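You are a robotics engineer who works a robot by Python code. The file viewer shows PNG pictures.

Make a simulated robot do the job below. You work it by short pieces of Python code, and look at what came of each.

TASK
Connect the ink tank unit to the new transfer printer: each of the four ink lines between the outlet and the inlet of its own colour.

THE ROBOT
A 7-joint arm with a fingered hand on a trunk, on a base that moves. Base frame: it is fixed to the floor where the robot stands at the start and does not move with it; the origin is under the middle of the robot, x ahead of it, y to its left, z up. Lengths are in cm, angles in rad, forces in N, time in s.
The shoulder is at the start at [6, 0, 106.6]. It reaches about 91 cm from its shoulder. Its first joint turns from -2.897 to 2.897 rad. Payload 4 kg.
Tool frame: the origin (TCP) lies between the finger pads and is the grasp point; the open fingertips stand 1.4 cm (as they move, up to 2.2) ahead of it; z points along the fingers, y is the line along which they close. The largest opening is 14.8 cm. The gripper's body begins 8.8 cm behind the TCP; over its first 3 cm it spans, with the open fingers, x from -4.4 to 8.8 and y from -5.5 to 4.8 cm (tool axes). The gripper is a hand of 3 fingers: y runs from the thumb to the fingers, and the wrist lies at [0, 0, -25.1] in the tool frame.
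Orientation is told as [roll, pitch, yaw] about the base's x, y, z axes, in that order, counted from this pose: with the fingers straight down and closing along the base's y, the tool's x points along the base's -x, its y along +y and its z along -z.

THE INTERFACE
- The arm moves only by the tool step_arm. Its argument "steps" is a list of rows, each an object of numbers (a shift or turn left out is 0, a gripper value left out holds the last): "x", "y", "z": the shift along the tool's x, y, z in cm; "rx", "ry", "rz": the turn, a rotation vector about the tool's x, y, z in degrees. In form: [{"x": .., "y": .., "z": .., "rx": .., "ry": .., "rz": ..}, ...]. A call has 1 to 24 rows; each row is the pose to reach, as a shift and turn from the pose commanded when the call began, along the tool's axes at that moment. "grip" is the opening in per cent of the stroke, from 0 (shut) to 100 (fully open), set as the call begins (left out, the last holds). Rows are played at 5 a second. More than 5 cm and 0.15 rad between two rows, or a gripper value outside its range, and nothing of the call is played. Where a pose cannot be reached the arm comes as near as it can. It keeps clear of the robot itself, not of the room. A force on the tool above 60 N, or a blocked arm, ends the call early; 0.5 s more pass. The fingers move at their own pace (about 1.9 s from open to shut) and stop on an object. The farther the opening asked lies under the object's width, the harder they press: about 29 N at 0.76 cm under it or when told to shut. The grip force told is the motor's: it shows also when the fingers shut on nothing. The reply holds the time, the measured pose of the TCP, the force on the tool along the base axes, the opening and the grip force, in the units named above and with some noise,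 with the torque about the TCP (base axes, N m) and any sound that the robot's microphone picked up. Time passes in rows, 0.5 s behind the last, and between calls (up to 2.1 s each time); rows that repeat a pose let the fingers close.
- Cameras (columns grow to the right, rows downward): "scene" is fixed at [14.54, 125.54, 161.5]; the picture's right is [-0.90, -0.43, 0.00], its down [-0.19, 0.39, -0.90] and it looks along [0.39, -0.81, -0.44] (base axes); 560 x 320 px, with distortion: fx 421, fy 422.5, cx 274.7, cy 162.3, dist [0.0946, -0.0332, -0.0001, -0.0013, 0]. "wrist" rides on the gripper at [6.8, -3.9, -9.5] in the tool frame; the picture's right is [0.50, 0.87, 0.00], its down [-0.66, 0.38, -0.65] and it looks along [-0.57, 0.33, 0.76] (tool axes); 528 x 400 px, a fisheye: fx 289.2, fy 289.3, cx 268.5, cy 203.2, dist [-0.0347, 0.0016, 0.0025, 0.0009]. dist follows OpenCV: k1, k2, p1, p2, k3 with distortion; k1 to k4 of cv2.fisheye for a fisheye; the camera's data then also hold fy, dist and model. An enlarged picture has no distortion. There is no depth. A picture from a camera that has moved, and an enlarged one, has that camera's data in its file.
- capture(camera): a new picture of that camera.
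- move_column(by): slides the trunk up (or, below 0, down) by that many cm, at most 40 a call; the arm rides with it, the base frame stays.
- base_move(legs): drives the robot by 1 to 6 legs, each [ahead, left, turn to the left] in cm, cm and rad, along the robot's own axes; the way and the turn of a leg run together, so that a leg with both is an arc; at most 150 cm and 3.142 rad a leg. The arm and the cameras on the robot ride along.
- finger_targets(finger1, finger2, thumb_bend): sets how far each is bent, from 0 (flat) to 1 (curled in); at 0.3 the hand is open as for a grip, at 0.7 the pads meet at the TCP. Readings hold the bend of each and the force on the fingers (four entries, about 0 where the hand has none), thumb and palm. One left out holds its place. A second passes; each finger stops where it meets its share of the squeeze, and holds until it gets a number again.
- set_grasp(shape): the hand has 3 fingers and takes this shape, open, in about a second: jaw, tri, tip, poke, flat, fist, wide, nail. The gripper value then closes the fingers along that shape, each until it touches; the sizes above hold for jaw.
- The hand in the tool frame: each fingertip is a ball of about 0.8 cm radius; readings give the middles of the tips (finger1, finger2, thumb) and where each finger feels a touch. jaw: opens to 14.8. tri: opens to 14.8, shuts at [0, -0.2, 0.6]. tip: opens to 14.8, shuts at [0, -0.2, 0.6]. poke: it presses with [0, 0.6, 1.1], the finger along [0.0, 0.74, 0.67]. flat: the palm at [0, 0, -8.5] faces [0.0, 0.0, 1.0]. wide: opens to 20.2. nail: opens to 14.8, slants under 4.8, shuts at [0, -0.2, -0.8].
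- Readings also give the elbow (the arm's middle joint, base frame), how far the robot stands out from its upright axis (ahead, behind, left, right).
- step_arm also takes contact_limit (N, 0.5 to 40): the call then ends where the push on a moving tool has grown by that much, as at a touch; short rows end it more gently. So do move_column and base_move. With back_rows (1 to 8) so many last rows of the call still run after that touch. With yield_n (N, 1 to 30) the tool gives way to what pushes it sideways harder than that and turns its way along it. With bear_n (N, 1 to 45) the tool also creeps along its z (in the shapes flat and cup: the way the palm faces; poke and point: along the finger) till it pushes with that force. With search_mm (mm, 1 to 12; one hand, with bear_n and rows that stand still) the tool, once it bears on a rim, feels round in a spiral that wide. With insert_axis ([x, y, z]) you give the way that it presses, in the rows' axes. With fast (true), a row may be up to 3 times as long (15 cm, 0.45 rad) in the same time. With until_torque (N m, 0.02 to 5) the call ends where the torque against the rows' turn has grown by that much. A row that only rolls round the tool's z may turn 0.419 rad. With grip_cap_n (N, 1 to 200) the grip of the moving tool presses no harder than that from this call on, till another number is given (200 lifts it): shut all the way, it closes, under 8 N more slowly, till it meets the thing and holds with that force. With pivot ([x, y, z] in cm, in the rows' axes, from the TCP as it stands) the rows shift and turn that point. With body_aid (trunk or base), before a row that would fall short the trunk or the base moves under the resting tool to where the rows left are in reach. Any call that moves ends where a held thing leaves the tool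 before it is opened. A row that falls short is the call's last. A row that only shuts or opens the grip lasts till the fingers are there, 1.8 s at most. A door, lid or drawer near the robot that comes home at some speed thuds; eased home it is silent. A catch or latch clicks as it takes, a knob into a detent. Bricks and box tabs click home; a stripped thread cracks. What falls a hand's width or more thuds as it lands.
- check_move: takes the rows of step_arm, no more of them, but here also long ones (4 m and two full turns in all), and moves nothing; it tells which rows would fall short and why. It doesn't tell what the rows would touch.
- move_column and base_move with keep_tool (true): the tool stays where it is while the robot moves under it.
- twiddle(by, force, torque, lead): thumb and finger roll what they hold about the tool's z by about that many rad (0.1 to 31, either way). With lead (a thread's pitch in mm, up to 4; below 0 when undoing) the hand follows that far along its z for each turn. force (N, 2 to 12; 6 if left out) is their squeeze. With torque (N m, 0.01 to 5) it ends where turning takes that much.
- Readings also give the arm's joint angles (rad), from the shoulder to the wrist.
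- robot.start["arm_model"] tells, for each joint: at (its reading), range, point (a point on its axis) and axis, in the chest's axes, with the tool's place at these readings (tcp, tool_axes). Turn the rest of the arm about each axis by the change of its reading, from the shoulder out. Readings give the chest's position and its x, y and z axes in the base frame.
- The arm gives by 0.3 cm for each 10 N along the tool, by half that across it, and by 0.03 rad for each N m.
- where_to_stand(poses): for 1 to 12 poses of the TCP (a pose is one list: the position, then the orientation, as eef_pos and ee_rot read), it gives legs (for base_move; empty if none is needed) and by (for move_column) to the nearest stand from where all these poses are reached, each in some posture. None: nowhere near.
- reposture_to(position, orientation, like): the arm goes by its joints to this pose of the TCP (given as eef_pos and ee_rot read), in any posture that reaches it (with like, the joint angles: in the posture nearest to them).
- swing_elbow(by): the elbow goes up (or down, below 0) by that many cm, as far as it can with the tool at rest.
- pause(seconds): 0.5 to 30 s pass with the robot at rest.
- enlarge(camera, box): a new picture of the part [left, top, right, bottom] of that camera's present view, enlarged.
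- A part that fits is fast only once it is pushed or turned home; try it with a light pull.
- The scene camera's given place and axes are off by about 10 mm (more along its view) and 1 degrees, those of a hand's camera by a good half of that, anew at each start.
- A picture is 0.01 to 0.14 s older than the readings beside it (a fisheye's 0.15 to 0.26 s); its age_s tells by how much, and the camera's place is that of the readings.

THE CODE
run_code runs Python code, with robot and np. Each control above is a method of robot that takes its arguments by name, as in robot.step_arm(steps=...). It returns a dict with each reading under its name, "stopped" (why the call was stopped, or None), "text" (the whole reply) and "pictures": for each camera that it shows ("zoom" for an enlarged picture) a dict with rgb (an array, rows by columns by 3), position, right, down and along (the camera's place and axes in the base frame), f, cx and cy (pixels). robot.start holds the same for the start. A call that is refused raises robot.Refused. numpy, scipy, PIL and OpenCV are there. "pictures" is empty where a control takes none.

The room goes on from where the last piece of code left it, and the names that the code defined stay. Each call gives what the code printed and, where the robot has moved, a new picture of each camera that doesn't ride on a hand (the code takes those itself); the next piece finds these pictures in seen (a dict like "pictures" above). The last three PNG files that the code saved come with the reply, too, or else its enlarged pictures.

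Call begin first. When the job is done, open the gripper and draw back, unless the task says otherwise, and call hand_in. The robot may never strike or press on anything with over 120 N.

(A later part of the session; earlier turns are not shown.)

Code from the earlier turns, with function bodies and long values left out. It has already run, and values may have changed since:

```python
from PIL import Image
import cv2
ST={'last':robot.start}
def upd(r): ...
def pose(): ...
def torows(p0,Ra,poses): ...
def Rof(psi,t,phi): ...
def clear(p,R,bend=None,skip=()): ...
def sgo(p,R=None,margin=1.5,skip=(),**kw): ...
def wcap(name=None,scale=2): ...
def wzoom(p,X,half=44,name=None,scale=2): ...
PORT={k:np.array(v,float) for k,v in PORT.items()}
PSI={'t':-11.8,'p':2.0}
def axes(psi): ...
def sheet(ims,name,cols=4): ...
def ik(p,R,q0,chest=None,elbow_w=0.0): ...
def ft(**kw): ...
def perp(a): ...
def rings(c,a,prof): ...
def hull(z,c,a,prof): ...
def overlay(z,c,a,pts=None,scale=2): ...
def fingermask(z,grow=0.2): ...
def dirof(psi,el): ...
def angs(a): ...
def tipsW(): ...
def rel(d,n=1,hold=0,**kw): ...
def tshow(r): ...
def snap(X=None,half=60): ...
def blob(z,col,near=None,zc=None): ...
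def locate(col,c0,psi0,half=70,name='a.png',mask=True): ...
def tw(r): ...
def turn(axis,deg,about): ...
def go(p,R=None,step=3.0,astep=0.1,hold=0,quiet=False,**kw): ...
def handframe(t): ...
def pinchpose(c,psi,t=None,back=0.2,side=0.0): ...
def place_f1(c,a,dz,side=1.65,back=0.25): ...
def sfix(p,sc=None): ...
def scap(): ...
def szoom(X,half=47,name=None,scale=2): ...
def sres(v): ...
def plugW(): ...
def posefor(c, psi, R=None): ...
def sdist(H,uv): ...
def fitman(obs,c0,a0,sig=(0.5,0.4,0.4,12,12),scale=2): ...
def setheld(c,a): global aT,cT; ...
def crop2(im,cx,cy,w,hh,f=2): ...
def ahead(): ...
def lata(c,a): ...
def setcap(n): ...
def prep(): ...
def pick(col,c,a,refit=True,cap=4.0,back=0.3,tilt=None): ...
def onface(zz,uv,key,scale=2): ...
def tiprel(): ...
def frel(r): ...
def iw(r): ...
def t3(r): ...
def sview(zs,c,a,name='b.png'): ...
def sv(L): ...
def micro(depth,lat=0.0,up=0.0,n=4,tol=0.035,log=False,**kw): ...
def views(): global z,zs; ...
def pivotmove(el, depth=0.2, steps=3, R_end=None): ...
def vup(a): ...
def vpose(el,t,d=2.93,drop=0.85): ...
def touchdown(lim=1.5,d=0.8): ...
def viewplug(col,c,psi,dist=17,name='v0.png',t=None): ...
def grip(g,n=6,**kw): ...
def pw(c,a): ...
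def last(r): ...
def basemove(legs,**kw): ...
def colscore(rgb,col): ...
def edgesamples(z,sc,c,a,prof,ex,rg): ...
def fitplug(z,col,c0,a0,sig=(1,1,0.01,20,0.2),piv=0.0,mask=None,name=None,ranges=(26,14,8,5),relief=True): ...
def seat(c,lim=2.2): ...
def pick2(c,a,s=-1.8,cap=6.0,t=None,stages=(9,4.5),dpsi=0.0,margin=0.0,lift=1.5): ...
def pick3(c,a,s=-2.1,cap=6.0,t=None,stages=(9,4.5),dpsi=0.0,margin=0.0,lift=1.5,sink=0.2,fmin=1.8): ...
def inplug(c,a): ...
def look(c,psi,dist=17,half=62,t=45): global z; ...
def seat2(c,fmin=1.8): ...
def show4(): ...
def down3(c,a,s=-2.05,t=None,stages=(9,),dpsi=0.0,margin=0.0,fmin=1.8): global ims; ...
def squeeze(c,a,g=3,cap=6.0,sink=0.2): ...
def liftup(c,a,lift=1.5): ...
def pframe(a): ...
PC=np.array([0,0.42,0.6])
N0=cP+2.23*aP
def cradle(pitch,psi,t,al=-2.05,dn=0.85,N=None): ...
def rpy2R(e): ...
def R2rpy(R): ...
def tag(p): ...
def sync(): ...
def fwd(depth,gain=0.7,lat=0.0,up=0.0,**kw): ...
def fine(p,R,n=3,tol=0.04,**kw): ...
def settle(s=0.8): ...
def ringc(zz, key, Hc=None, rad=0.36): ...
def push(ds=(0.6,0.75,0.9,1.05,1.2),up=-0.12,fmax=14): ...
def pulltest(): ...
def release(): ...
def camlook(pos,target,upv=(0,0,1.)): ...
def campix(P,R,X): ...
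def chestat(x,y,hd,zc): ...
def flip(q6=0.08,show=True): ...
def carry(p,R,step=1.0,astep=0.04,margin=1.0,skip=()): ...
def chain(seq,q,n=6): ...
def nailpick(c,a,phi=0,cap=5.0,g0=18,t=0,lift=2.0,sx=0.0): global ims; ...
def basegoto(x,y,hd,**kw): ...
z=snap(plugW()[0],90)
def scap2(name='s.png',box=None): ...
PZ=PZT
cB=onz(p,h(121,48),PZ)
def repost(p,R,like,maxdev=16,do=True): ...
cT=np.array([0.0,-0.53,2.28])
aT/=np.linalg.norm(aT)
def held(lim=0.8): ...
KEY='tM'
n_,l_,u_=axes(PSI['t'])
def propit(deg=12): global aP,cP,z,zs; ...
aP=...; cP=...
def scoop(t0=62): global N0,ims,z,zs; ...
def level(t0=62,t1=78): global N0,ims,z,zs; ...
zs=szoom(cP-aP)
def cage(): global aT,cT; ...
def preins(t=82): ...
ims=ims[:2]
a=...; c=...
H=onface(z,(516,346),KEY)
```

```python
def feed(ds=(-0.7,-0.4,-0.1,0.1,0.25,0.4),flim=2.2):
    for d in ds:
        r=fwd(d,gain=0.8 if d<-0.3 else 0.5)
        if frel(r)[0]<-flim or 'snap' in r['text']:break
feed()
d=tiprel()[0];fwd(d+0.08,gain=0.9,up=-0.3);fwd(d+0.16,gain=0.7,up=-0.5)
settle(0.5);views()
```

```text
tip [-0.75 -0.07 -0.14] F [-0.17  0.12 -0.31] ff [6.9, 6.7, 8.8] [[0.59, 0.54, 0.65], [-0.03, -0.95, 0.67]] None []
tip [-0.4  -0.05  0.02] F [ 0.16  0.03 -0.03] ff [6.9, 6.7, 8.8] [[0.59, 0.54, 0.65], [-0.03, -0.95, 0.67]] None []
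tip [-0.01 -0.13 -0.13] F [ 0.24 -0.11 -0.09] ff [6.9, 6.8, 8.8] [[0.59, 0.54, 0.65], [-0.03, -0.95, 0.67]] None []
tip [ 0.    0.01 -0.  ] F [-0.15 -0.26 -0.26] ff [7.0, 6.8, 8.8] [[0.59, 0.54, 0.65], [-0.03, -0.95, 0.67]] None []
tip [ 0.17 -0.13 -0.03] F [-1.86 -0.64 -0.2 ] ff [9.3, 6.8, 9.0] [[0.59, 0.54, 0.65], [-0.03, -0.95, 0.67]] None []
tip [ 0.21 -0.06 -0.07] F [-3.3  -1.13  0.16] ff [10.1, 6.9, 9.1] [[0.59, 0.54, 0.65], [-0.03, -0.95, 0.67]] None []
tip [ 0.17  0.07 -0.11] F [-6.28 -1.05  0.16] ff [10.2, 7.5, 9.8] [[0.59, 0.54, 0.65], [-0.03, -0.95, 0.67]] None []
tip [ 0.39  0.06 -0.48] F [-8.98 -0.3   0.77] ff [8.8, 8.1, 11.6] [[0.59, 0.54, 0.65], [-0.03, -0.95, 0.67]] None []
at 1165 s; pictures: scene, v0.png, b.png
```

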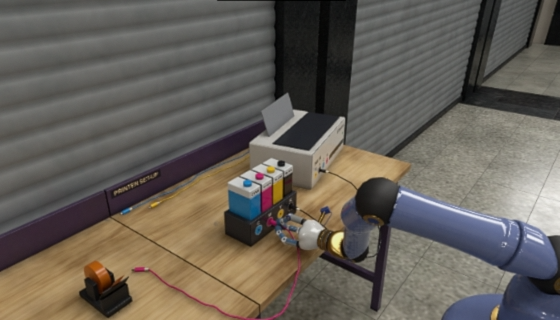

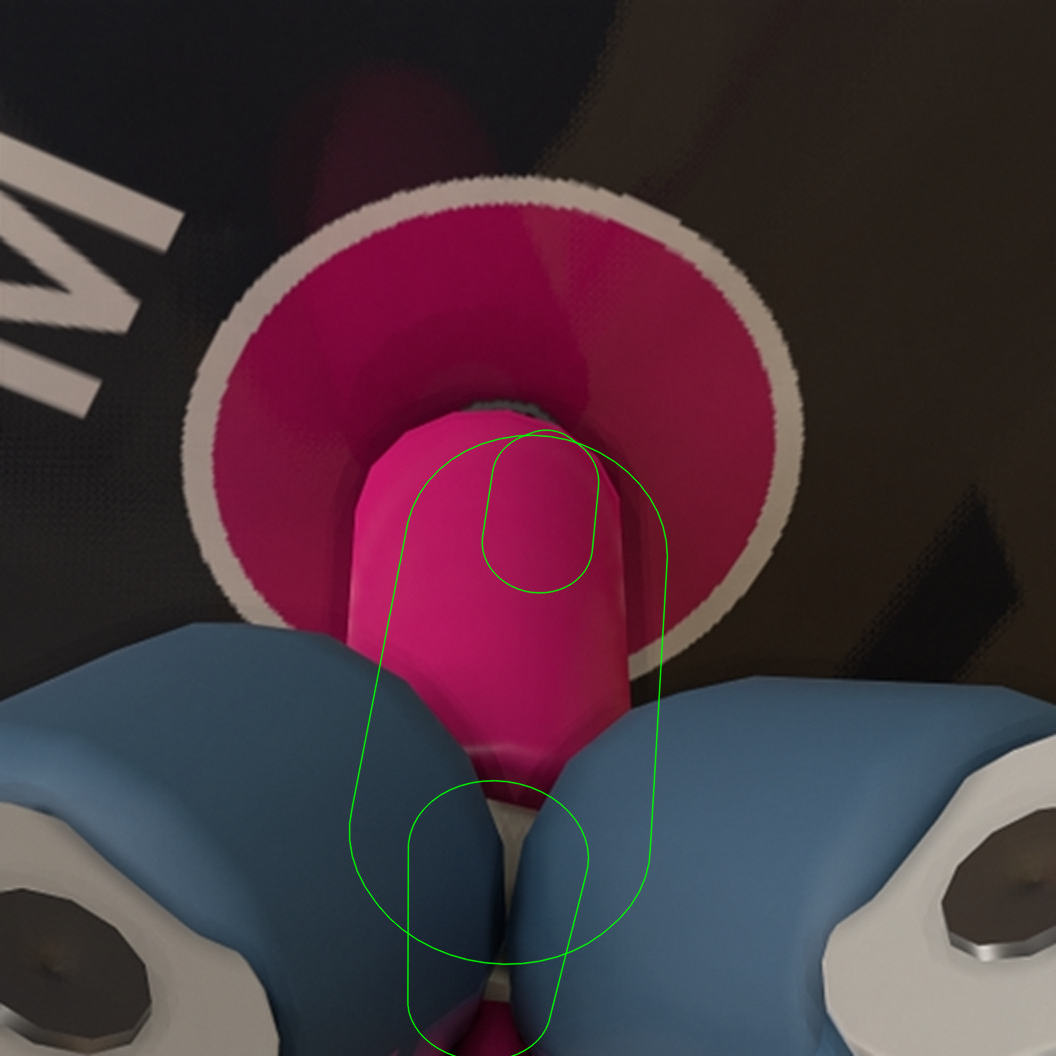

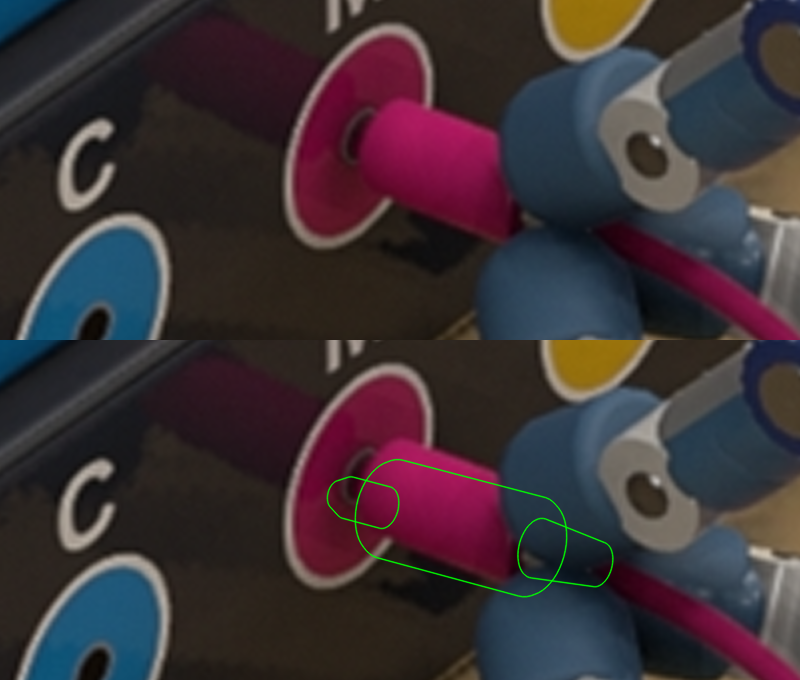

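```python
grip(0,3,grip_cap_n=12)
def push(up=-0.12,fmax=16,st=0.13,n=10):
    for i in range(n):
        r=fwd(tiprel()[0]+st,gain=0.4,up=up)
        if 'snap' in r['text'] or 'click' in r['text']: return True
        if frel(r)[0]<-fmax: return False
ok=push(up=-0.6);settle(0.5);views()
```

```text
tip [ 0.45  0.05 -0.45] F [-10.57  -0.93   0.57] ff [11.7, 9.6, 12.9] [[0.59, 0.53, 0.58], [-0.03, -0.95, 0.67]] None []
tip [ 0.38 -0.02 -0.54] F [-12.48  -0.68   0.69] ff [11.5, 9.8, 12.9] [[0.59, 0.53, 0.58], [-0.03, -0.95, 0.67]] None []
tip [ 0.4  -0.03 -0.52] F [-14.15  -1.64   0.3 ] ff [12.3, 10.1, 13.2] [[0.59, 0.53, 0.58], [0.07, -0.99, 0.7]] None []
tip [ 0.71 -0.   -0.61] F [-15.77  -1.43   0.59] ff [12.7, 10.1, 14.0] [[0.59, 0.53, 0.58], [0.07, -0.99, 0.7]] None []
tip [ 1.    0.   -0.55] F [-12.34  -0.27   0.06] ff [10.7, 9.9, 13.8] [[0.53, 0.51, 0.53], [0.07, -0.99, 0.7]] None ['heard: snap']
at 1172 s; pictures: scene, v0.png, b.png
```

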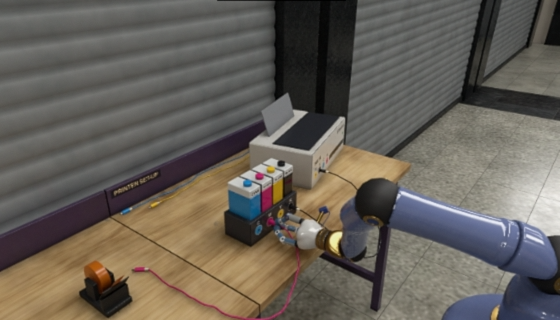

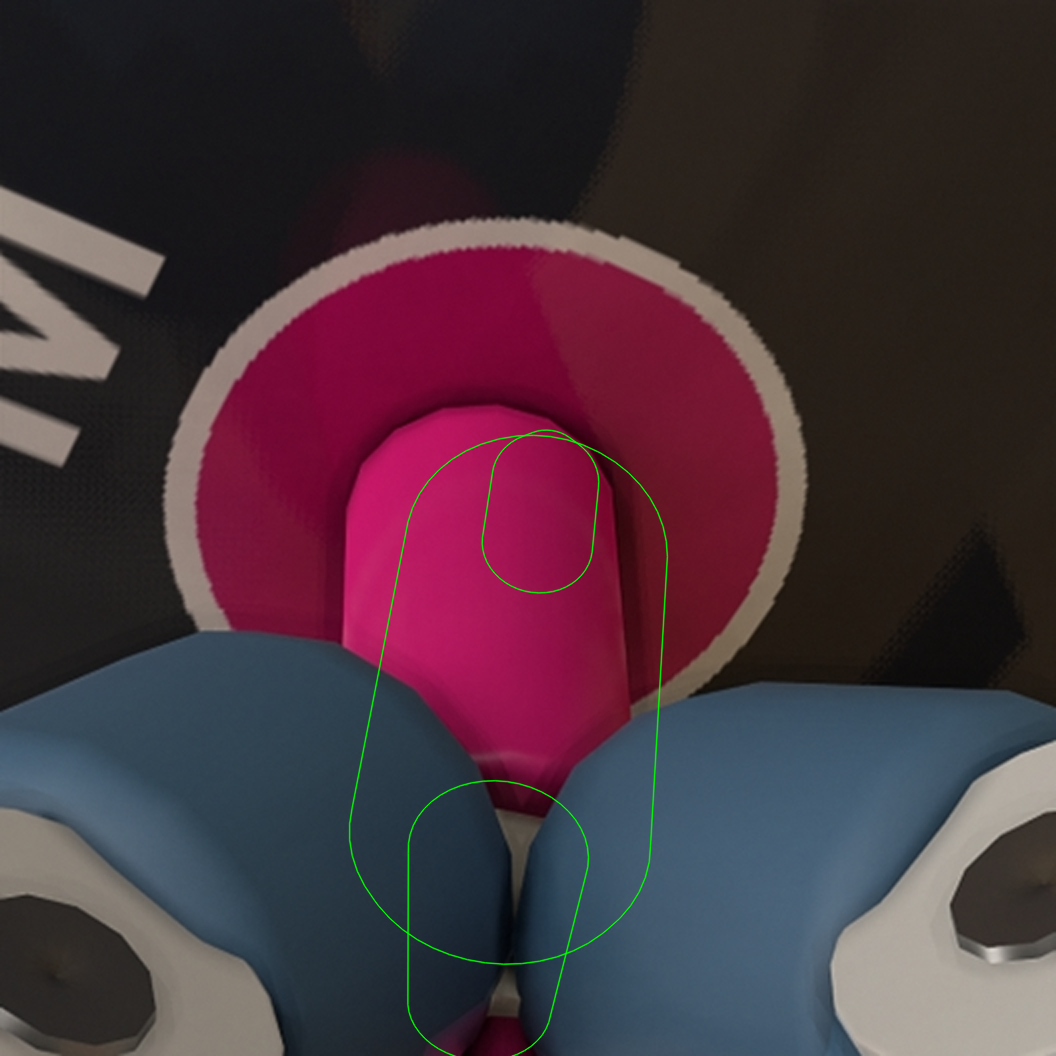

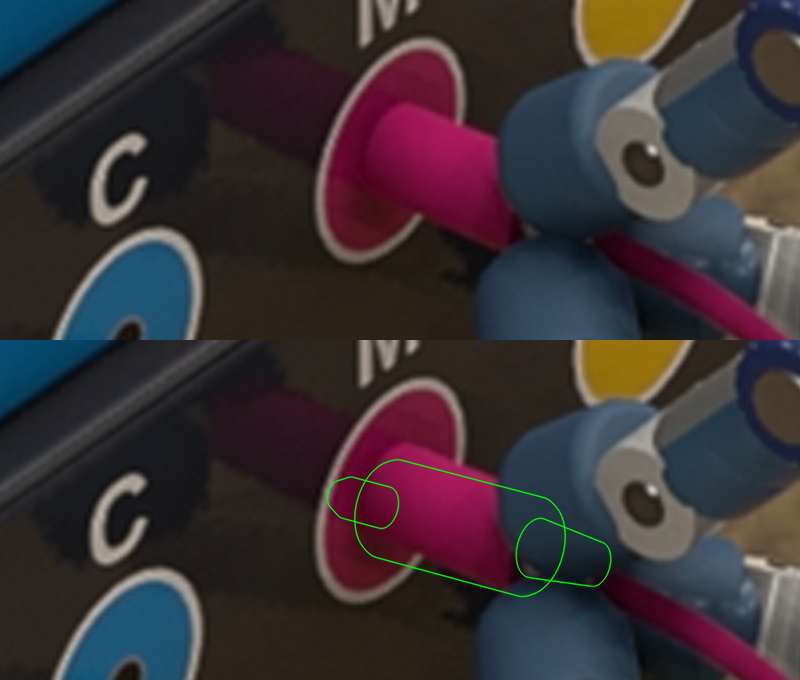

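```python
pulltest();release();settle(0.5)
def portview(keys,half=45):
    outs=[];p=wcap()
    for k in keys:
        zz=wzoom(p,PORT[k],half);im=ringc(zz,k).astype(np.uint8).copy();im=cv2.resize(im,None,fx=2,fy=2);cv2.line(im,(201,0),(201,401),(0,255,0),1);cv2.line(im,(0,201),(401,201),(0,255,0),1);outs.append(im)
    sheet(outs,'a.png',len(outs))
portview(['tC','tY']);szoom(H-n_*1.5,47,'b.png')
```

```text
pull [ 0.99 -0.   -0.54] [-8.89 -0.5  -0.01]
  pull [ 0.96 -0.   -0.55] [-6.06 -1.04  0.17]
  pull [ 0.89  0.06 -0.54] [-2.6  -1.47 -0.12]
  pull [ 0.88  0.07 -0.56] [-0.66 -0.57  0.32]
  pull [ 0.83  0.07 -0.58] [ 2.63 -1.03  0.05]
None
at 1183 s; pictures: scene, a.png, b.png
```

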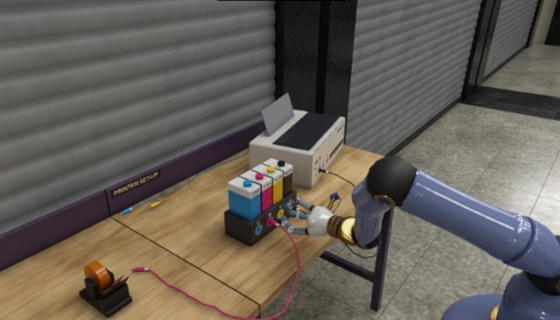

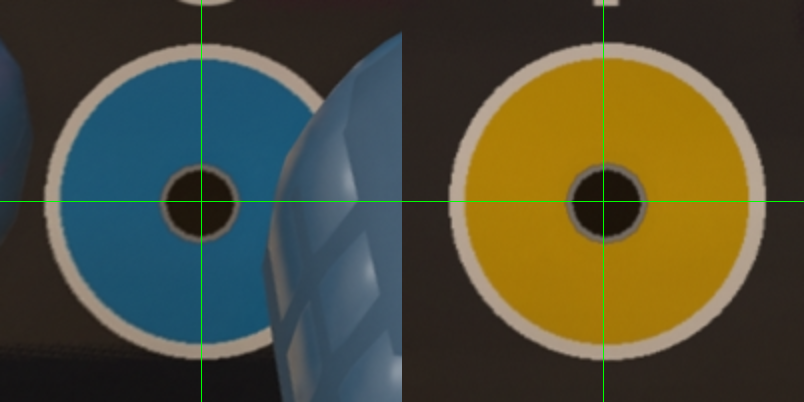

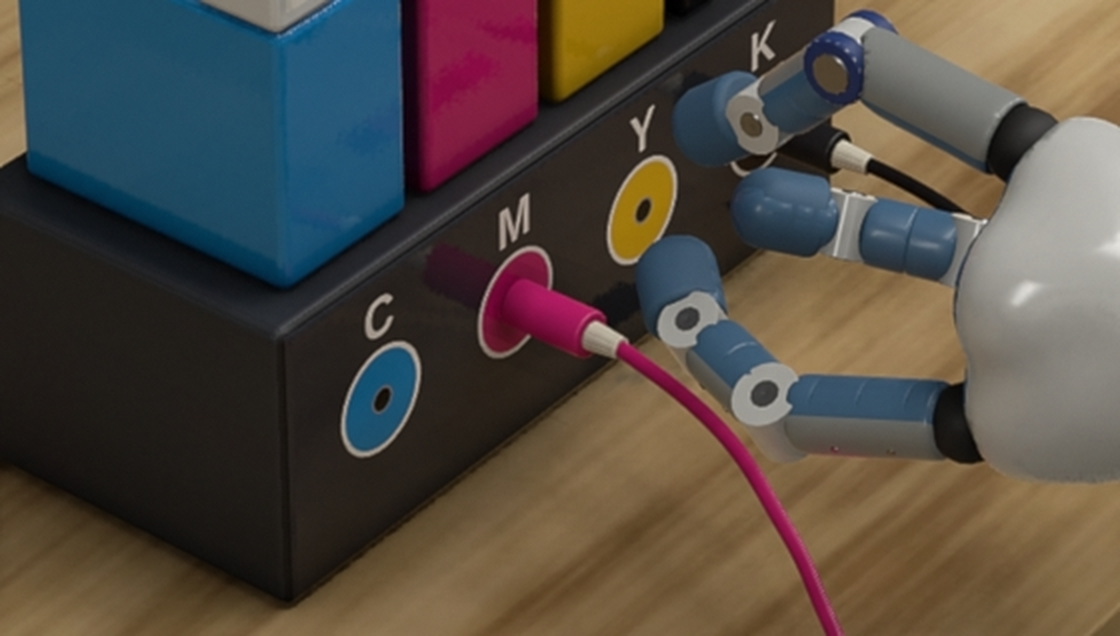

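```python
q=np.array(ST['last']['joint angles']);print(q,ST['last']['chest position'])
for phi in (0,180):
    print(phi)
    chain([([55,40,110],Rof(0,55,-90),None),([75,55,110],Rof(15,25,-45 if phi==0 else -135),(15,55,0,109)),([89.6,58.5,82],Rof(33,0,phi),(22,55,0,109)),([60,50,86],Rof(0,0,phi),(5,50,0,109)),([54,20,90],Rof(-10,0,phi),(0,20,0,109)),([54,-27,82],Rof(-15,0,phi),(0,-20,0,109))],q.copy())
```

```text
[-0.3   1.07 -0.67  2.03  0.04 -1.23 -2.56] [-10.14, 44.5, 108.88]
0
   [ 55.  40. 110.] [-0.38  0.25 -0.55  2.   -1.36 -0.22 -1.77] 0.0 elbow [  7.  47. 141.]
   [ 75.  55. 110.] [-0.59  0.35 -0.83  1.66 -2.58 -0.89 -1.49] 0.0 elbow [ 34.  61. 140.]
   [89.6 58.5 82. ] [-0.27  1.17 -0.48  0.98 -2.64 -1.09 -2.32] 0.0 elbow [ 60.  62. 119.]
   [60. 50. 86.] [-0.45  0.8  -0.63  1.7  -2.54 -0.84 -2.02] 0.0 elbow [ 36.  59. 130.]
   [54. 20. 90.] [-0.52  0.72 -0.72  1.73 -2.56 -0.91 -1.84] 0.0 elbow [ 28.  30. 132.]
   [ 54. -27.  82.] [-0.31  0.88 -0.63  1.72 -2.43 -0.78 -1.98] 0.0 elbow [ 33. -13. 128.]
180
   [ 55.  40. 110.] [-0.38  0.25 -0.55  2.   -1.36 -0.22 -1.77] 0.0 elbow [  7.  47. 141.]
   [ 75.  55. 110.] [-0.83  0.52 -1.23  1.66 -2.29 -1.02 -0.1 ] 0.0 elbow [ 36.  66. 138.]
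   [89.6 58.5 82. ] [-0.45  1.32 -0.97  0.98 -2.14 -1.25  0.64] 0.0 elbow [ 59.  67. 115.]
   [60. 50. 86.] [-0.73  1.07 -1.12  1.7  -2.07 -1.11  0.83] 0.0 elbow [ 36.  68. 124.]
   [54. 20. 90.] [-0.78  1.02 -1.21  1.73 -2.11 -1.18  1.01] 0.0 elbow [ 29.  38. 126.]
   [ 54. -27.  82.] [-0.58  1.15 -1.09  1.72 -1.97 -1.07  0.9 ] 0.0 elbow [ 34.  -6. 121.]
at 1183 s; pictures: none, as the robot has not moved
```

```python
P,R=pose();r=sgo(P+[-3,4,12],Rof(-5,65,-90),quiet=True);r=sgo([56,48,112],Rof(0,52,-90),quiet=True)
r=basegoto(20,54,0);print(ST['last']['joint angles'])
r=upd(robot.set_grasp(shape='nail'));grip(18,8)
repost([80,57,108],Rof(20,5,180),[-0.6,0.5,-0.9,1.6,-2.3,-1.0,0.3],do=False)
r=sgo([82,57,110],Rof(10,25,-130),quiet=True);print(r['joint angles'],r['short'])
```

```text
base [19.05, 54.31, 0.0] [19.12, 54.25, 108.79] None [85.28, 58.37, 111.99]
[0.237, 0.237, 0.384, 1.888, -0.929, 0.201, -2.21]
q [ 0.24  0.24  0.38  1.89 -0.93  0.2  -2.21] -> [-0.6   0.73 -1.03  1.23 -2.47 -1.43  0.87] 0.0 dev 11.9 clear (18.53, 'bottles', 4)
[0.482, 0.398, 0.665, 1.553, -0.279, 0.838, -2.386] False
at 1196 s; pictures: scene
```

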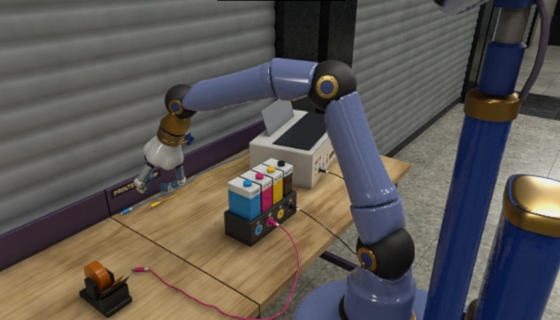

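```python
q=np.array(ST['last']['joint angles'])
chain([([89.6,58.5,82],Rof(33,0,180),None),([60,50,86],Rof(0,0,180),(5,50,0,109)),([54,20,90],Rof(-10,0,180),(0,20,0,109)),([54,-27,82],Rof(-15,0,180),(0,-20,0,109))],q.copy())
R=Rof(33,0,180);r=sgo(cB+[0,0,15],R,quiet=True);r=sgo(cB+[0,0,5.5]-R@[0,-0.5,0],R,quiet=True);settle(0.6);print(r['joint angles'],r['short'])
cM,aM=locate('M',cB,33,half=62,name='v0.png',mask=True)
```

```text
[89.6 58.5 82. ] [ 0.06  1.29  0.38  0.68 -0.39  1.22 -1.95] 0.0 elbow [ 58.  54. 115.]
   [60. 50. 86.] [ 0.19  0.72  0.26  1.7  -0.25  0.76 -1.38] 0.0 elbow [ 35.  46. 132.]
   [54. 20. 90.] [ 0.18  0.61  0.24  1.73 -0.19  0.82 -1.25] 0.0 elbow [ 28.  17. 134.]
   [ 54. -27.  82.] [ 0.28  0.78  0.18  1.72 -0.21  0.66 -1.29] 0.0 elbow [ 31. -27. 130.]
[0.061, 1.18, 0.408, 0.709, -0.394, 1.304, -1.939] False
fit [89.33 58.44 82.7 ] [30.58  0.  ] dx [-0.1   0.02 -0.    0.85  0.  ] n [109, 30] med 1.24
at 1200 s; pictures: scene, v0.png
```

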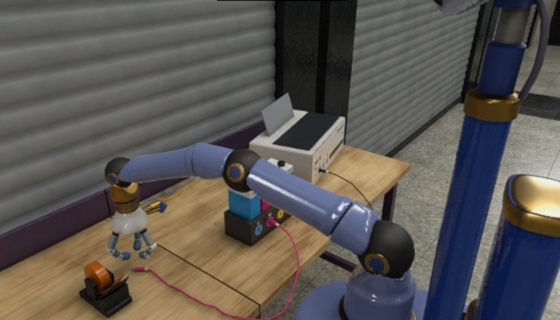

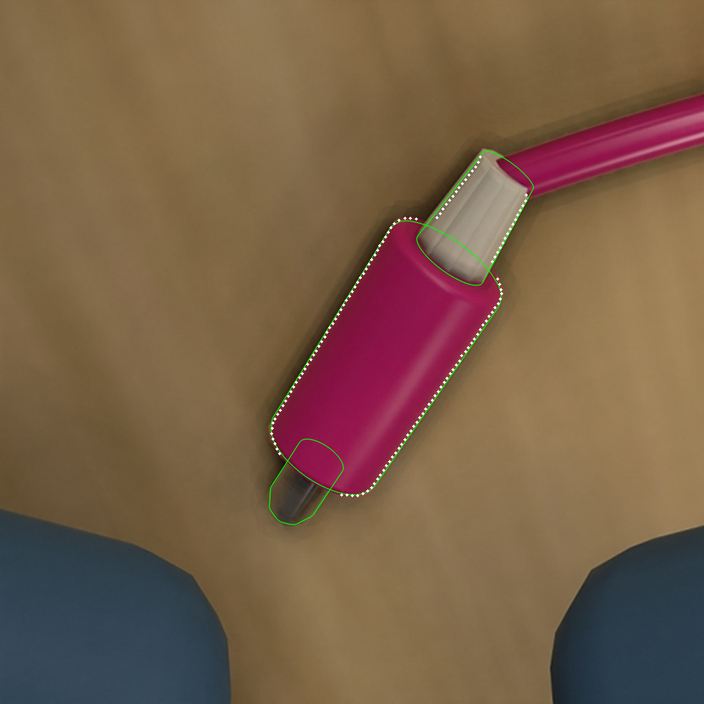

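```python
nailpick(cM,aM,phi=180,sx=-0.15,cap=5.0)
```

```text
open 2.72 lat [ 1.4   1.3  -1.78] along [-1.92  1.83  0.01] up [0.64 0.68 0.75] ff [0.1, 0.0, 0.0] F [-0.38, -0.31, -0.07]
None [88.99, 58.7, 82.07]
   open 2.7 lat [ 1.4   1.5  -1.68] along [-2.    1.71 -0.12] up [0.   0.08 0.11] ff [2.3, 0.2, 0.8] F [-0.16, -0.08, 1.45]
None [89.05, 58.7, 81.95]
   open 1.6 lat [ 1.24  1.14 -1.18] along [-1.23  0.94 -0.24] up [0.14 0.23 0.25] ff [3.4, 1.8, 7.3] F [-0.01, -0.38, 2.61]
open 1.6 [[1.08, 0.8, -0.86], [-1.09, 0.7, -0.94], [0.09, -1.62, -0.96]] ff [3.4, 1.8, 7.3] gf 5.1 [[0.86, 0.31, -0.86], [-0.99, 0.13, -0.88], [-0.02, -1.29, -0.61]] [-0.01, -0.38, 2.61] None
in hand [-0.15 -0.44 -0.71] [-1. -0.  0.]
None
open 1.57 [[1.08, 0.8, -0.86], [-1.09, 0.7, -0.94], [-0.01, -1.55, -0.73]] ff [2.7, 1.3, 3.6] gf 3.3 [[0.78, 0.23, -0.86], [-0.96, 0.11, -0.92], [-0.07, -1.03, -0.85]] [-0.1, -0.37, -0.47] None
at 1213 s; pictures: scene, a.png
```

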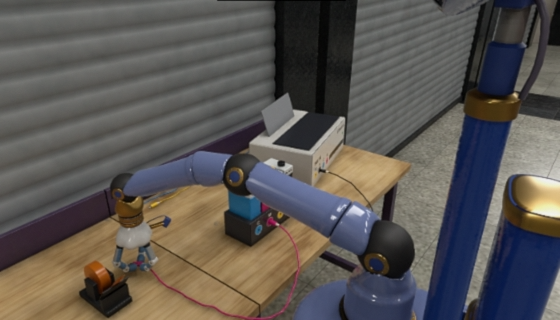

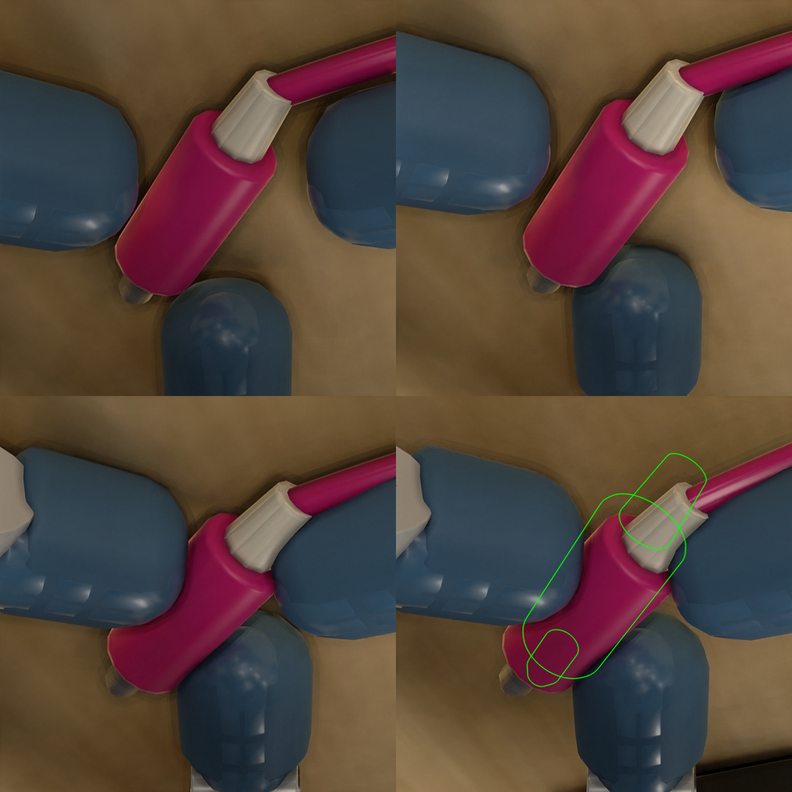

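```python
r=settle(0.5);t3(r);print(r['time_s'],pose()[0],r['joint angles'],r['robot x, y, heading'])
z=snap(plugW()[0],80);Image.fromarray(overlay(z,*plugW())).resize((704,704)).save('v0.png');sc=scap2()
```

```text
open 1.57 [[1.08, 0.8, -0.86], [-1.09, 0.7, -0.94], [-0.01, -1.55, -0.73]] ff [2.7, 1.4, 3.7] gf 3.1 [[0.77, 0.32, -0.9], [-1.01, 0.17, -0.94], [-0.07, -1.02, -0.93]] [-0.54, -0.07, -0.39] None
1213.1 [89.04 58.8  83.89] [0.073, 1.218, 0.391, 0.771, -0.389, 1.199, -1.887] [19.03, 54.3, 0.0]
at 1213 s; pictures: scene, v0.png, s.png
```

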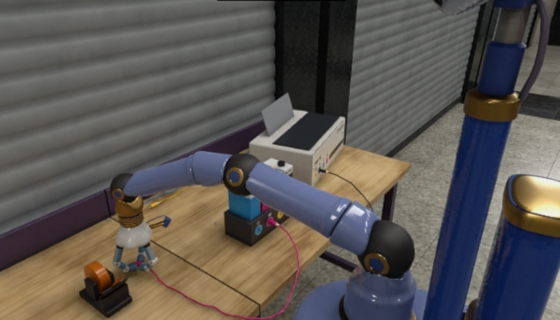

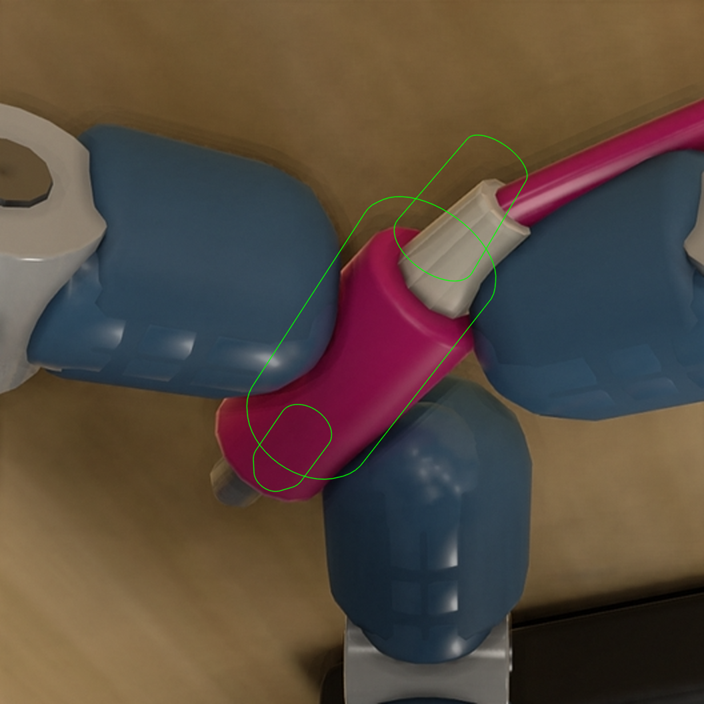

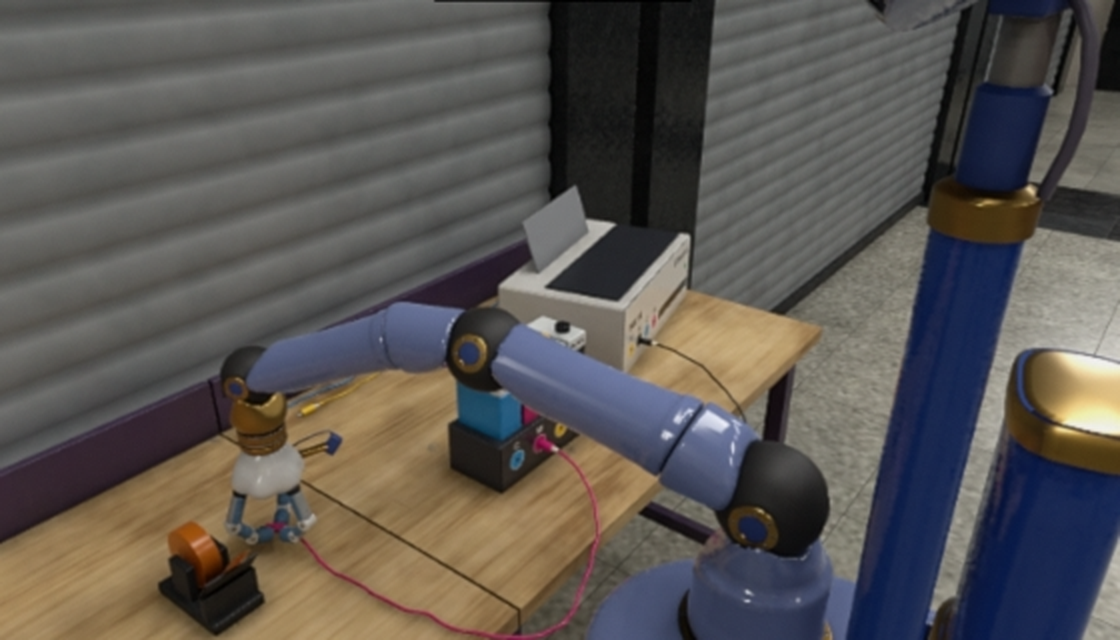

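```python
grip(0,5,grip_cap_n=7);t3(settle(0.5))
carry([84,56,85],Rof(10,0,180),step=1.2,astep=0.06,skip=('table',))
r=basemove([[-20,0,0]]);assert held()
carry([56,43,89],Rof(0,0,180),step=1.2,astep=0.06)
P,R=pose();print([clear(P+[-2*s,-68*s,0],R) for s in np.linspace(0,1,12)])
sc=scap2()
```

```text
open 1.56 [[1.08, 0.8, -0.86], [-1.09, 0.7, -0.94], [-0.01, -1.55, -0.73]] ff [3.2, 1.6, 4.2] gf 4.7 [[0.74, 0.29, -0.87], [-1.05, 0.1, -0.96], [-0.09, -1.05, -0.83]] [0.21, 0.04, -0.38] None
  held? [3.3, 1.5, 4.1] [[0.8, 0.39, -0.91], [-0.97, 0.11, -0.89], [-0.1, -1.06, -0.85]] [84.  56.  84.9] [ 0.15  1.    0.33  1.18 -0.32  1.02 -1.53]
base [-0.96, 54.38, 0.007] [-0.61, 54.22, 108.77] None [64.17, 55.99, 84.9]
  held? [3.3, 1.6, 4.0] [[0.78, 0.29, -0.91], [-1.0, 0.11, -0.87], [-0.06, -1.03, -0.86]] [64.2 56.  84.9] [ 0.15  1.    0.33  1.18 -0.32  1.02 -1.53]
  held? [3.1, 1.5, 4.0] [[0.72, 0.29, -0.88], [-1.03, 0.07, -0.94], [-0.07, -0.94, -0.93]] [55.9 43.1 88.8] [ 0.43  0.73  0.31  1.56 -0.26  0.89 -1.6 ]
[(5.28, 'table', 17), (5.28, 'table', 17), (5.28, 'table', 17), (4.98, 'tank', 14), (3.96, 'tank', 14), (2.97, 'tank', 14), (5.15, 'tank', 14), (5.06, 'printer', 0), (4.45, 'printer', 14), (4.85, 'printer', 14), (5.25, 'printer', 14), (5.28, 'table', 17)]
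at 1222 s; pictures: scene, s.png
```

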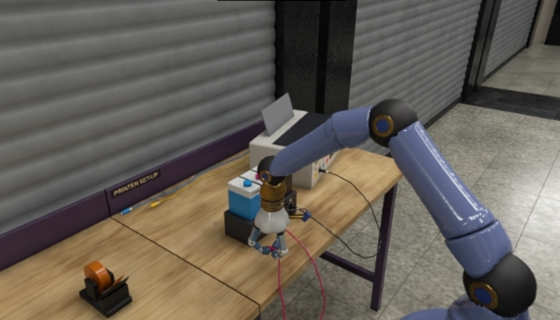

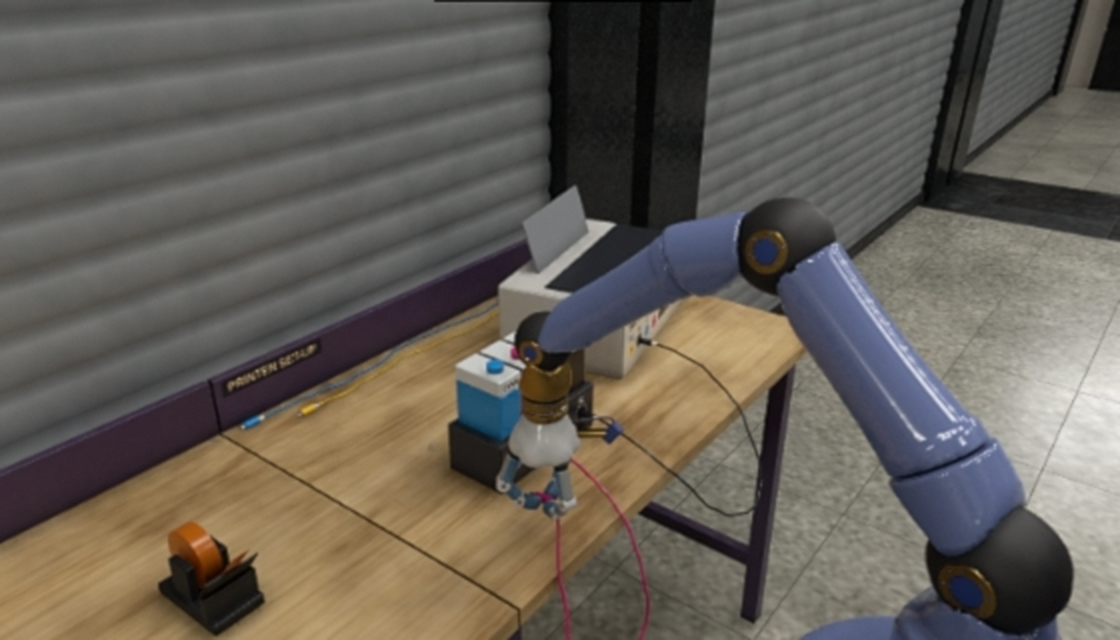

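```python
r=basemove([[-2,-32,0]]);assert held();sc=scap2('s1.png')
P,R=pose();print([clear(P+[0,-32*s,0],R) for s in np.linspace(0,1,6)])
r=basemove([[0,-30,0]]);assert held();r=settle(0.6);print(r['mean force']);sc=scap2()
```

```text
base [-3.03, 21.83, -0.001] [-2.62, 21.92, 108.77] None [53.77, 10.58, 89.02]
  held? [3.1, 1.6, 4.0] [[0.83, 0.35, -0.91], [-1.01, -0.02, -0.82], [-0.14, -0.98, -0.9]] [53.8 10.6 89. ] [ 0.43  0.73  0.31  1.56 -0.26  0.89 -1.6 ]
[(3.97, 'tank', 14), (5.45, 'table', 17), (5.45, 'table', 17), (5.22, 'printer', 14), (5.44, 'printer', 14), (5.45, 'table', 17)]
base [-2.71, -8.31, -0.002] [-2.7, -8.24, 108.83] None [53.97, -19.6, 88.95]
  held? [3.1, 1.7, 4.0] [[0.78, 0.27, -0.94], [-0.91, -0.01, -0.93], [-0.09, -1.05, -0.9]] [ 54.  -19.6  89. ] [ 0.43  0.73  0.31  1.56 -0.26  0.89 -1.6 ]
[0.05, 0.36, -0.19]
at 1228 s; pictures: scene, s1.png, s.png
```

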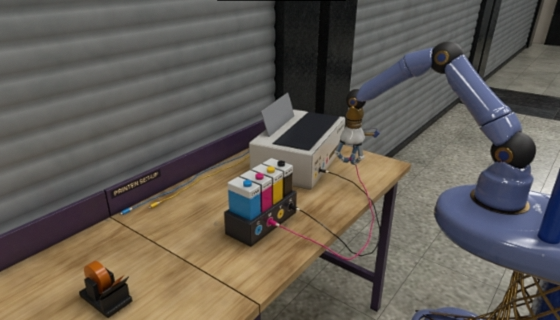

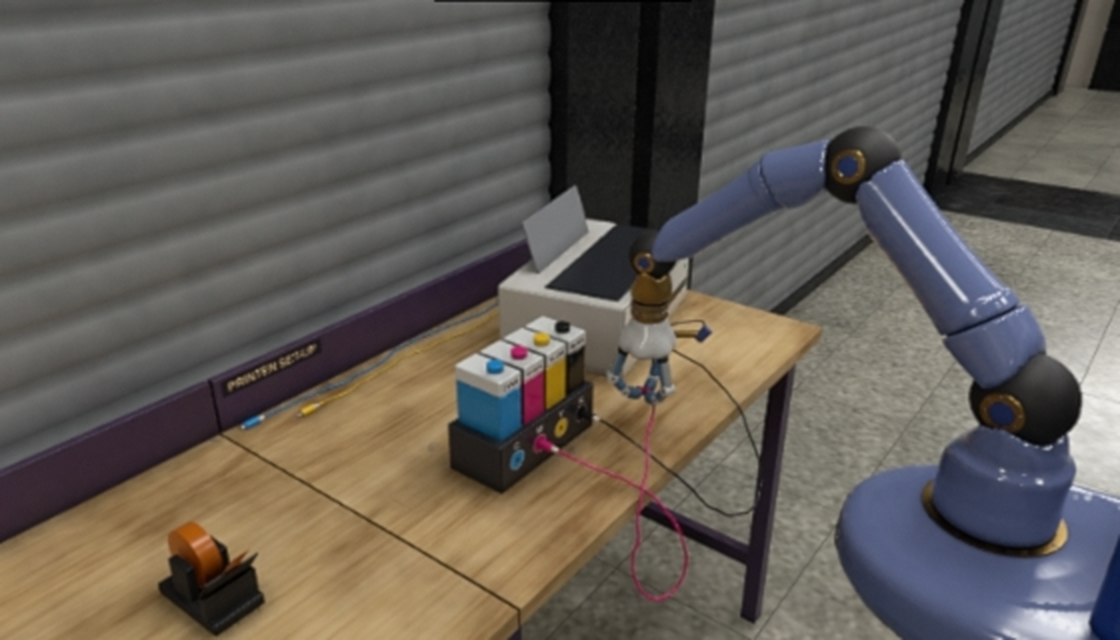

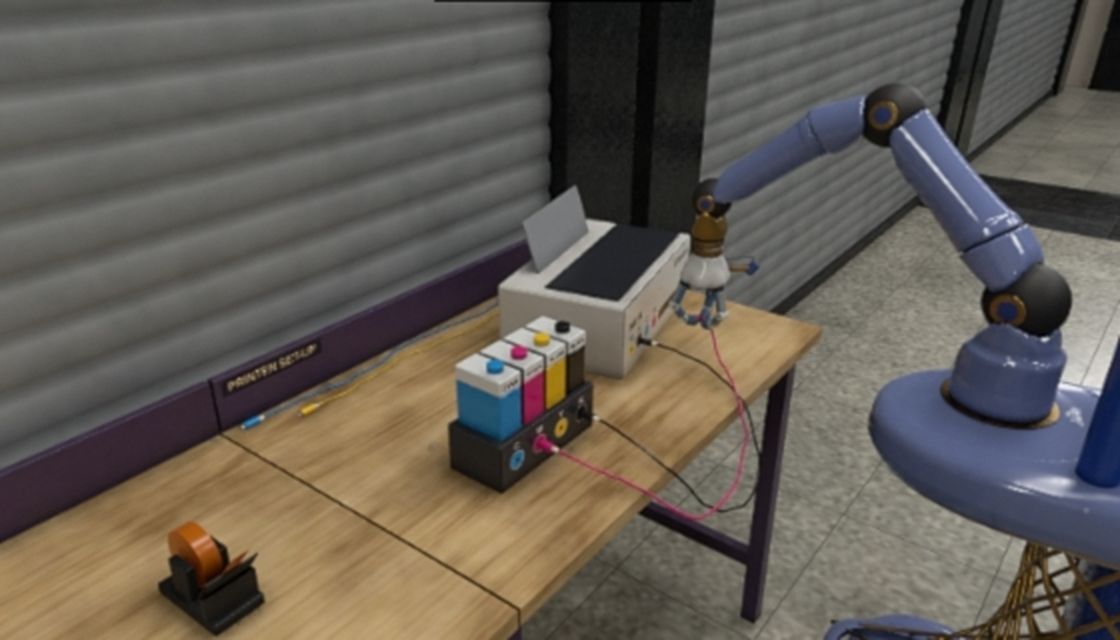

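```python
carry([55,-29,85],Rof(-18,0,180),step=1.0,astep=0.05,margin=0.8);sc=scap2('s1.png')
def naildown():
    sync();r=rel([0,0,-(pose()[0][2]-82.6)],n=6);sync();r=rel([0,0,-(pose()[0][2]-82.0)],n=8,contact_limit=1.8);sync();print(pose()[0],r['stopped'] and r['stopped'][:40])
    c,a=plugW();c[2]=PZ;a[2]=0;a/=np.linalg.norm(a)
    grip(20,6,grip_cap_n=200);settle(1.0);z1=snap(c,80);r=rel([0,0,5.5],n=6,hold=1);settle(0.6);return c,a,z1
c,a,z1=naildown();z=snap(c,80);sheet([z1['rgb'],z['rgb']],'a.png',2);sc=scap2()
```

```text
held? [3.1, 1.5, 4.0] [[0.8, 0.26, -0.9], [-1.0, -0.02, -0.82], [-0.16, -0.92, -0.9]] [ 54.9 -29.   85.1] [ 0.51  0.88  0.22  1.38 -0.22  0.9  -1.5 ]
[ 54.92 -28.96  81.89] stopped in row 8: the force on the tool
at 1241 s; pictures: scene, s1.png, a.png, s.png
```

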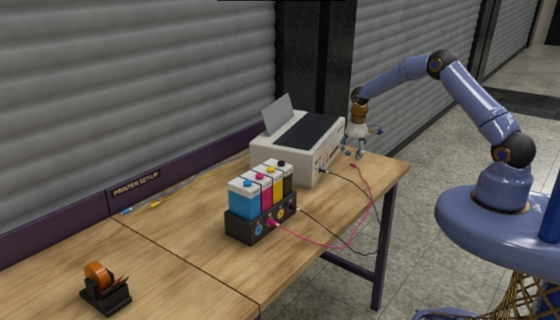

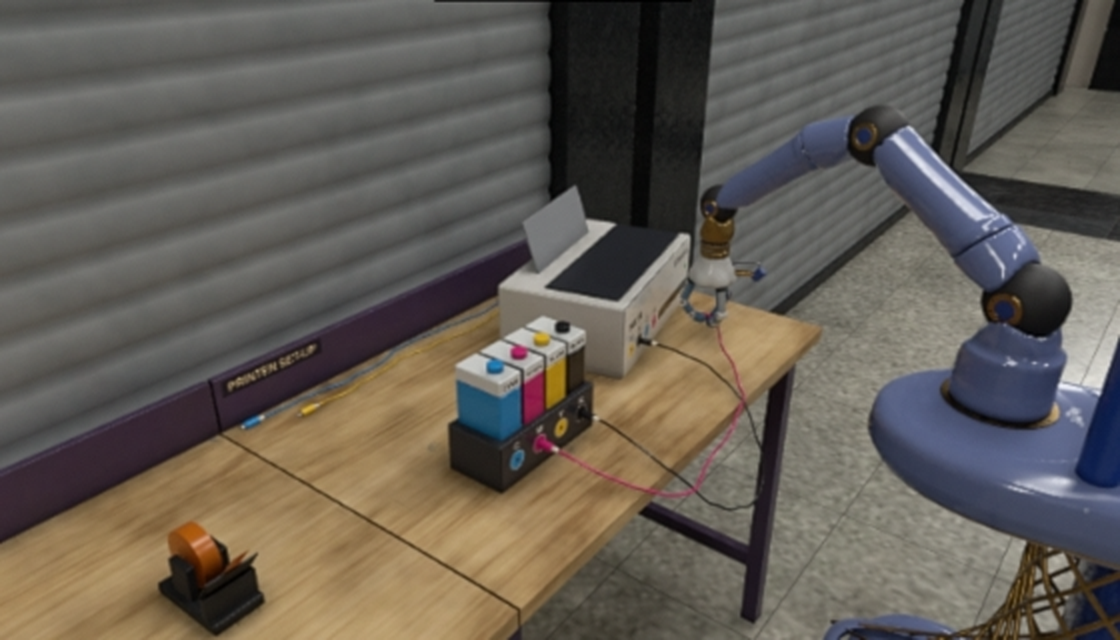

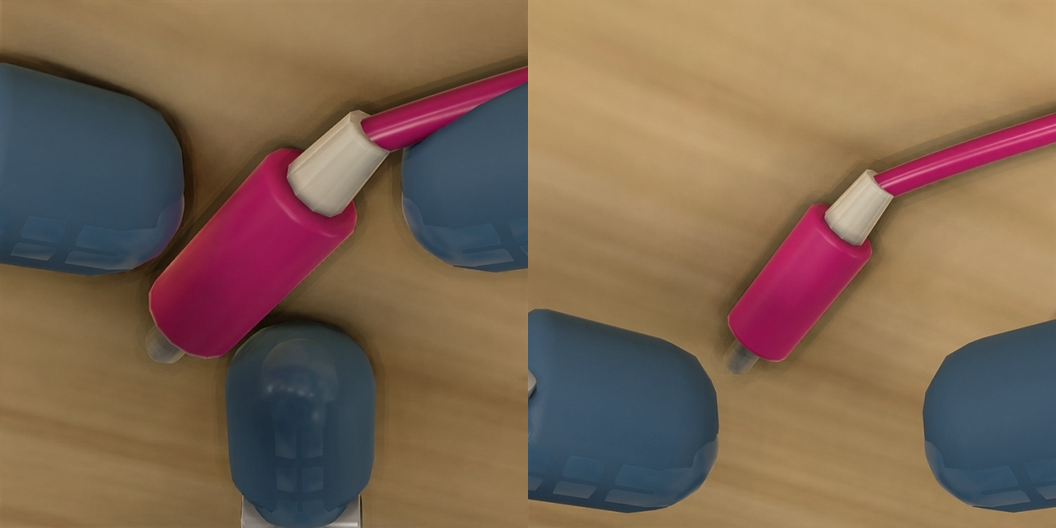

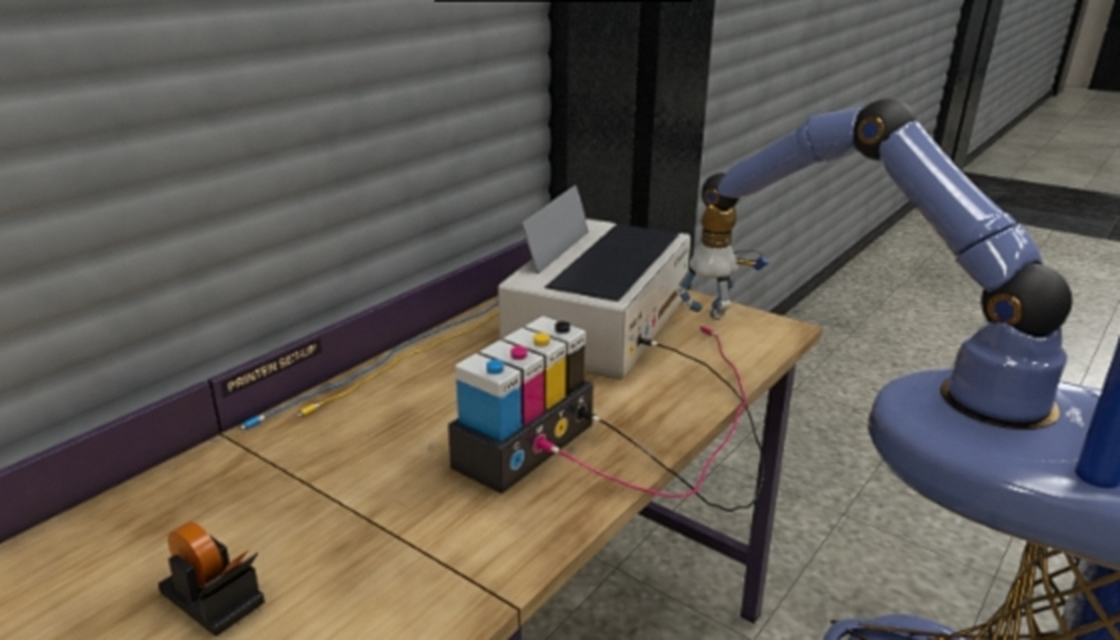

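```python
cM,aM=locate('M',c,-22,half=62,name='v0.png',mask=True)
r=sgo([48,-26,100],Rof(-18,10,180),quiet=True);r=upd(robot.set_grasp(shape='tip'));grip(16,8)
r=basegoto(-13,-14,0);print(r['joint angles'])
KEY='pM';H=PORT[KEY].copy();n_,l_,u_=axes(PSI['p'])
for like in ([-0.4,0.5,-0.5,2.0,-0.3,-0.4,-2.3],[0.5,0.5,0.4,2.0,0.0,-0.4,-2.6]):
    Rr=Rof(-20,55,-90);qq,e,_=ik(np.array([50,-26,100.]),Rr,np.array(like));print(qq)
    chain([(cM,Rof(angs(aM)[0],48,-90),None),(H-n_*4.5,Rof(1.7,53,-90),None),(H-n_*4.5+[0,0,-2.5],Rof(1.7,62,-90),None),(H-n_*4.5,Rof(1.7,82,-90),None)],qq)
    repost([50,-26,100.],Rr,like,do=False)
```

```text
fit [ 54.88 -29.52  82.7 ] [-25.51   0.01] dx [-0.13  0.   -0.    1.76  0.01] n [114, 30] med 0.74
base [-13.33, -14.0, -0.003] [-13.3, -14.02, 108.88] None [37.61, -31.56, 100.05]
[0.616, 0.349, 0.29, 1.815, -0.129, 0.817, -1.527]
[-0.54  0.53 -0.79  2.12 -0.26 -0.32 -2.5 ]
   [ 54.88 -29.52  82.7 ] [-0.29  1.01 -0.59  1.79 -0.19 -0.34 -2.35] 0.0 elbow [ 22.  -7. 124.]
   [ 59.31 -21.52  86.56] [-0.16  0.92 -0.43  1.75 -0.63 -0.56 -2.4 ] 0.0 elbow [ 21. -11. 127.]
   [ 59.31 -21.52  84.06] [-0.2   1.06 -0.48  1.79 -0.36 -0.83 -2.56] 0.0 elbow [ 23. -10. 123.]
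   [ 59.31 -21.52  86.56] [-0.19  1.19 -0.46  1.81 -0.08 -1.27 -2.7 ] 0.0 elbow [ 25. -10. 118.]
q [ 0.62  0.35  0.29  1.81 -0.13  0.82 -1.53] -> [-0.54  0.53 -0.79  2.12 -0.26 -0.32 -2.5 ] 0.0 dev 5.4 clear (10.72, 'table', 5)
[-0.31  0.45 -0.51  2.12  0.1  -0.31 -2.95]
   [ 54.88 -29.52  82.7 ] [-0.13  0.94 -0.37  1.79  0.13 -0.34 -2.82] 0.0 elbow [ 22. -12. 126.]
   [ 59.31 -21.52  86.56] [ 0.13  0.87 -0.06  1.75 -0.44 -0.44 -2.82] 0.0 elbow [ 20. -18. 128.]
   [ 59.31 -21.52  84.06] [ 0.09  0.98 -0.11  1.79 -0.31 -0.74 -2.92] 0.0 elbow [ 23. -17. 124.]
   [ 59.31 -21.52  86.56] [ 0.05  1.12 -0.17  1.81 -0.19 -1.24 -2.95] 0.0 elbow [ 24. -16. 120.]
q [ 0.62  0.35  0.29  1.81 -0.13  0.82 -1.53] -> [-0.31  0.45 -0.51  2.12  0.1  -0.31 -2.95] 0.0 dev 3.8 clear (12.02, 'table', 5)
at 1248 s; pictures: scene, v0.png
```

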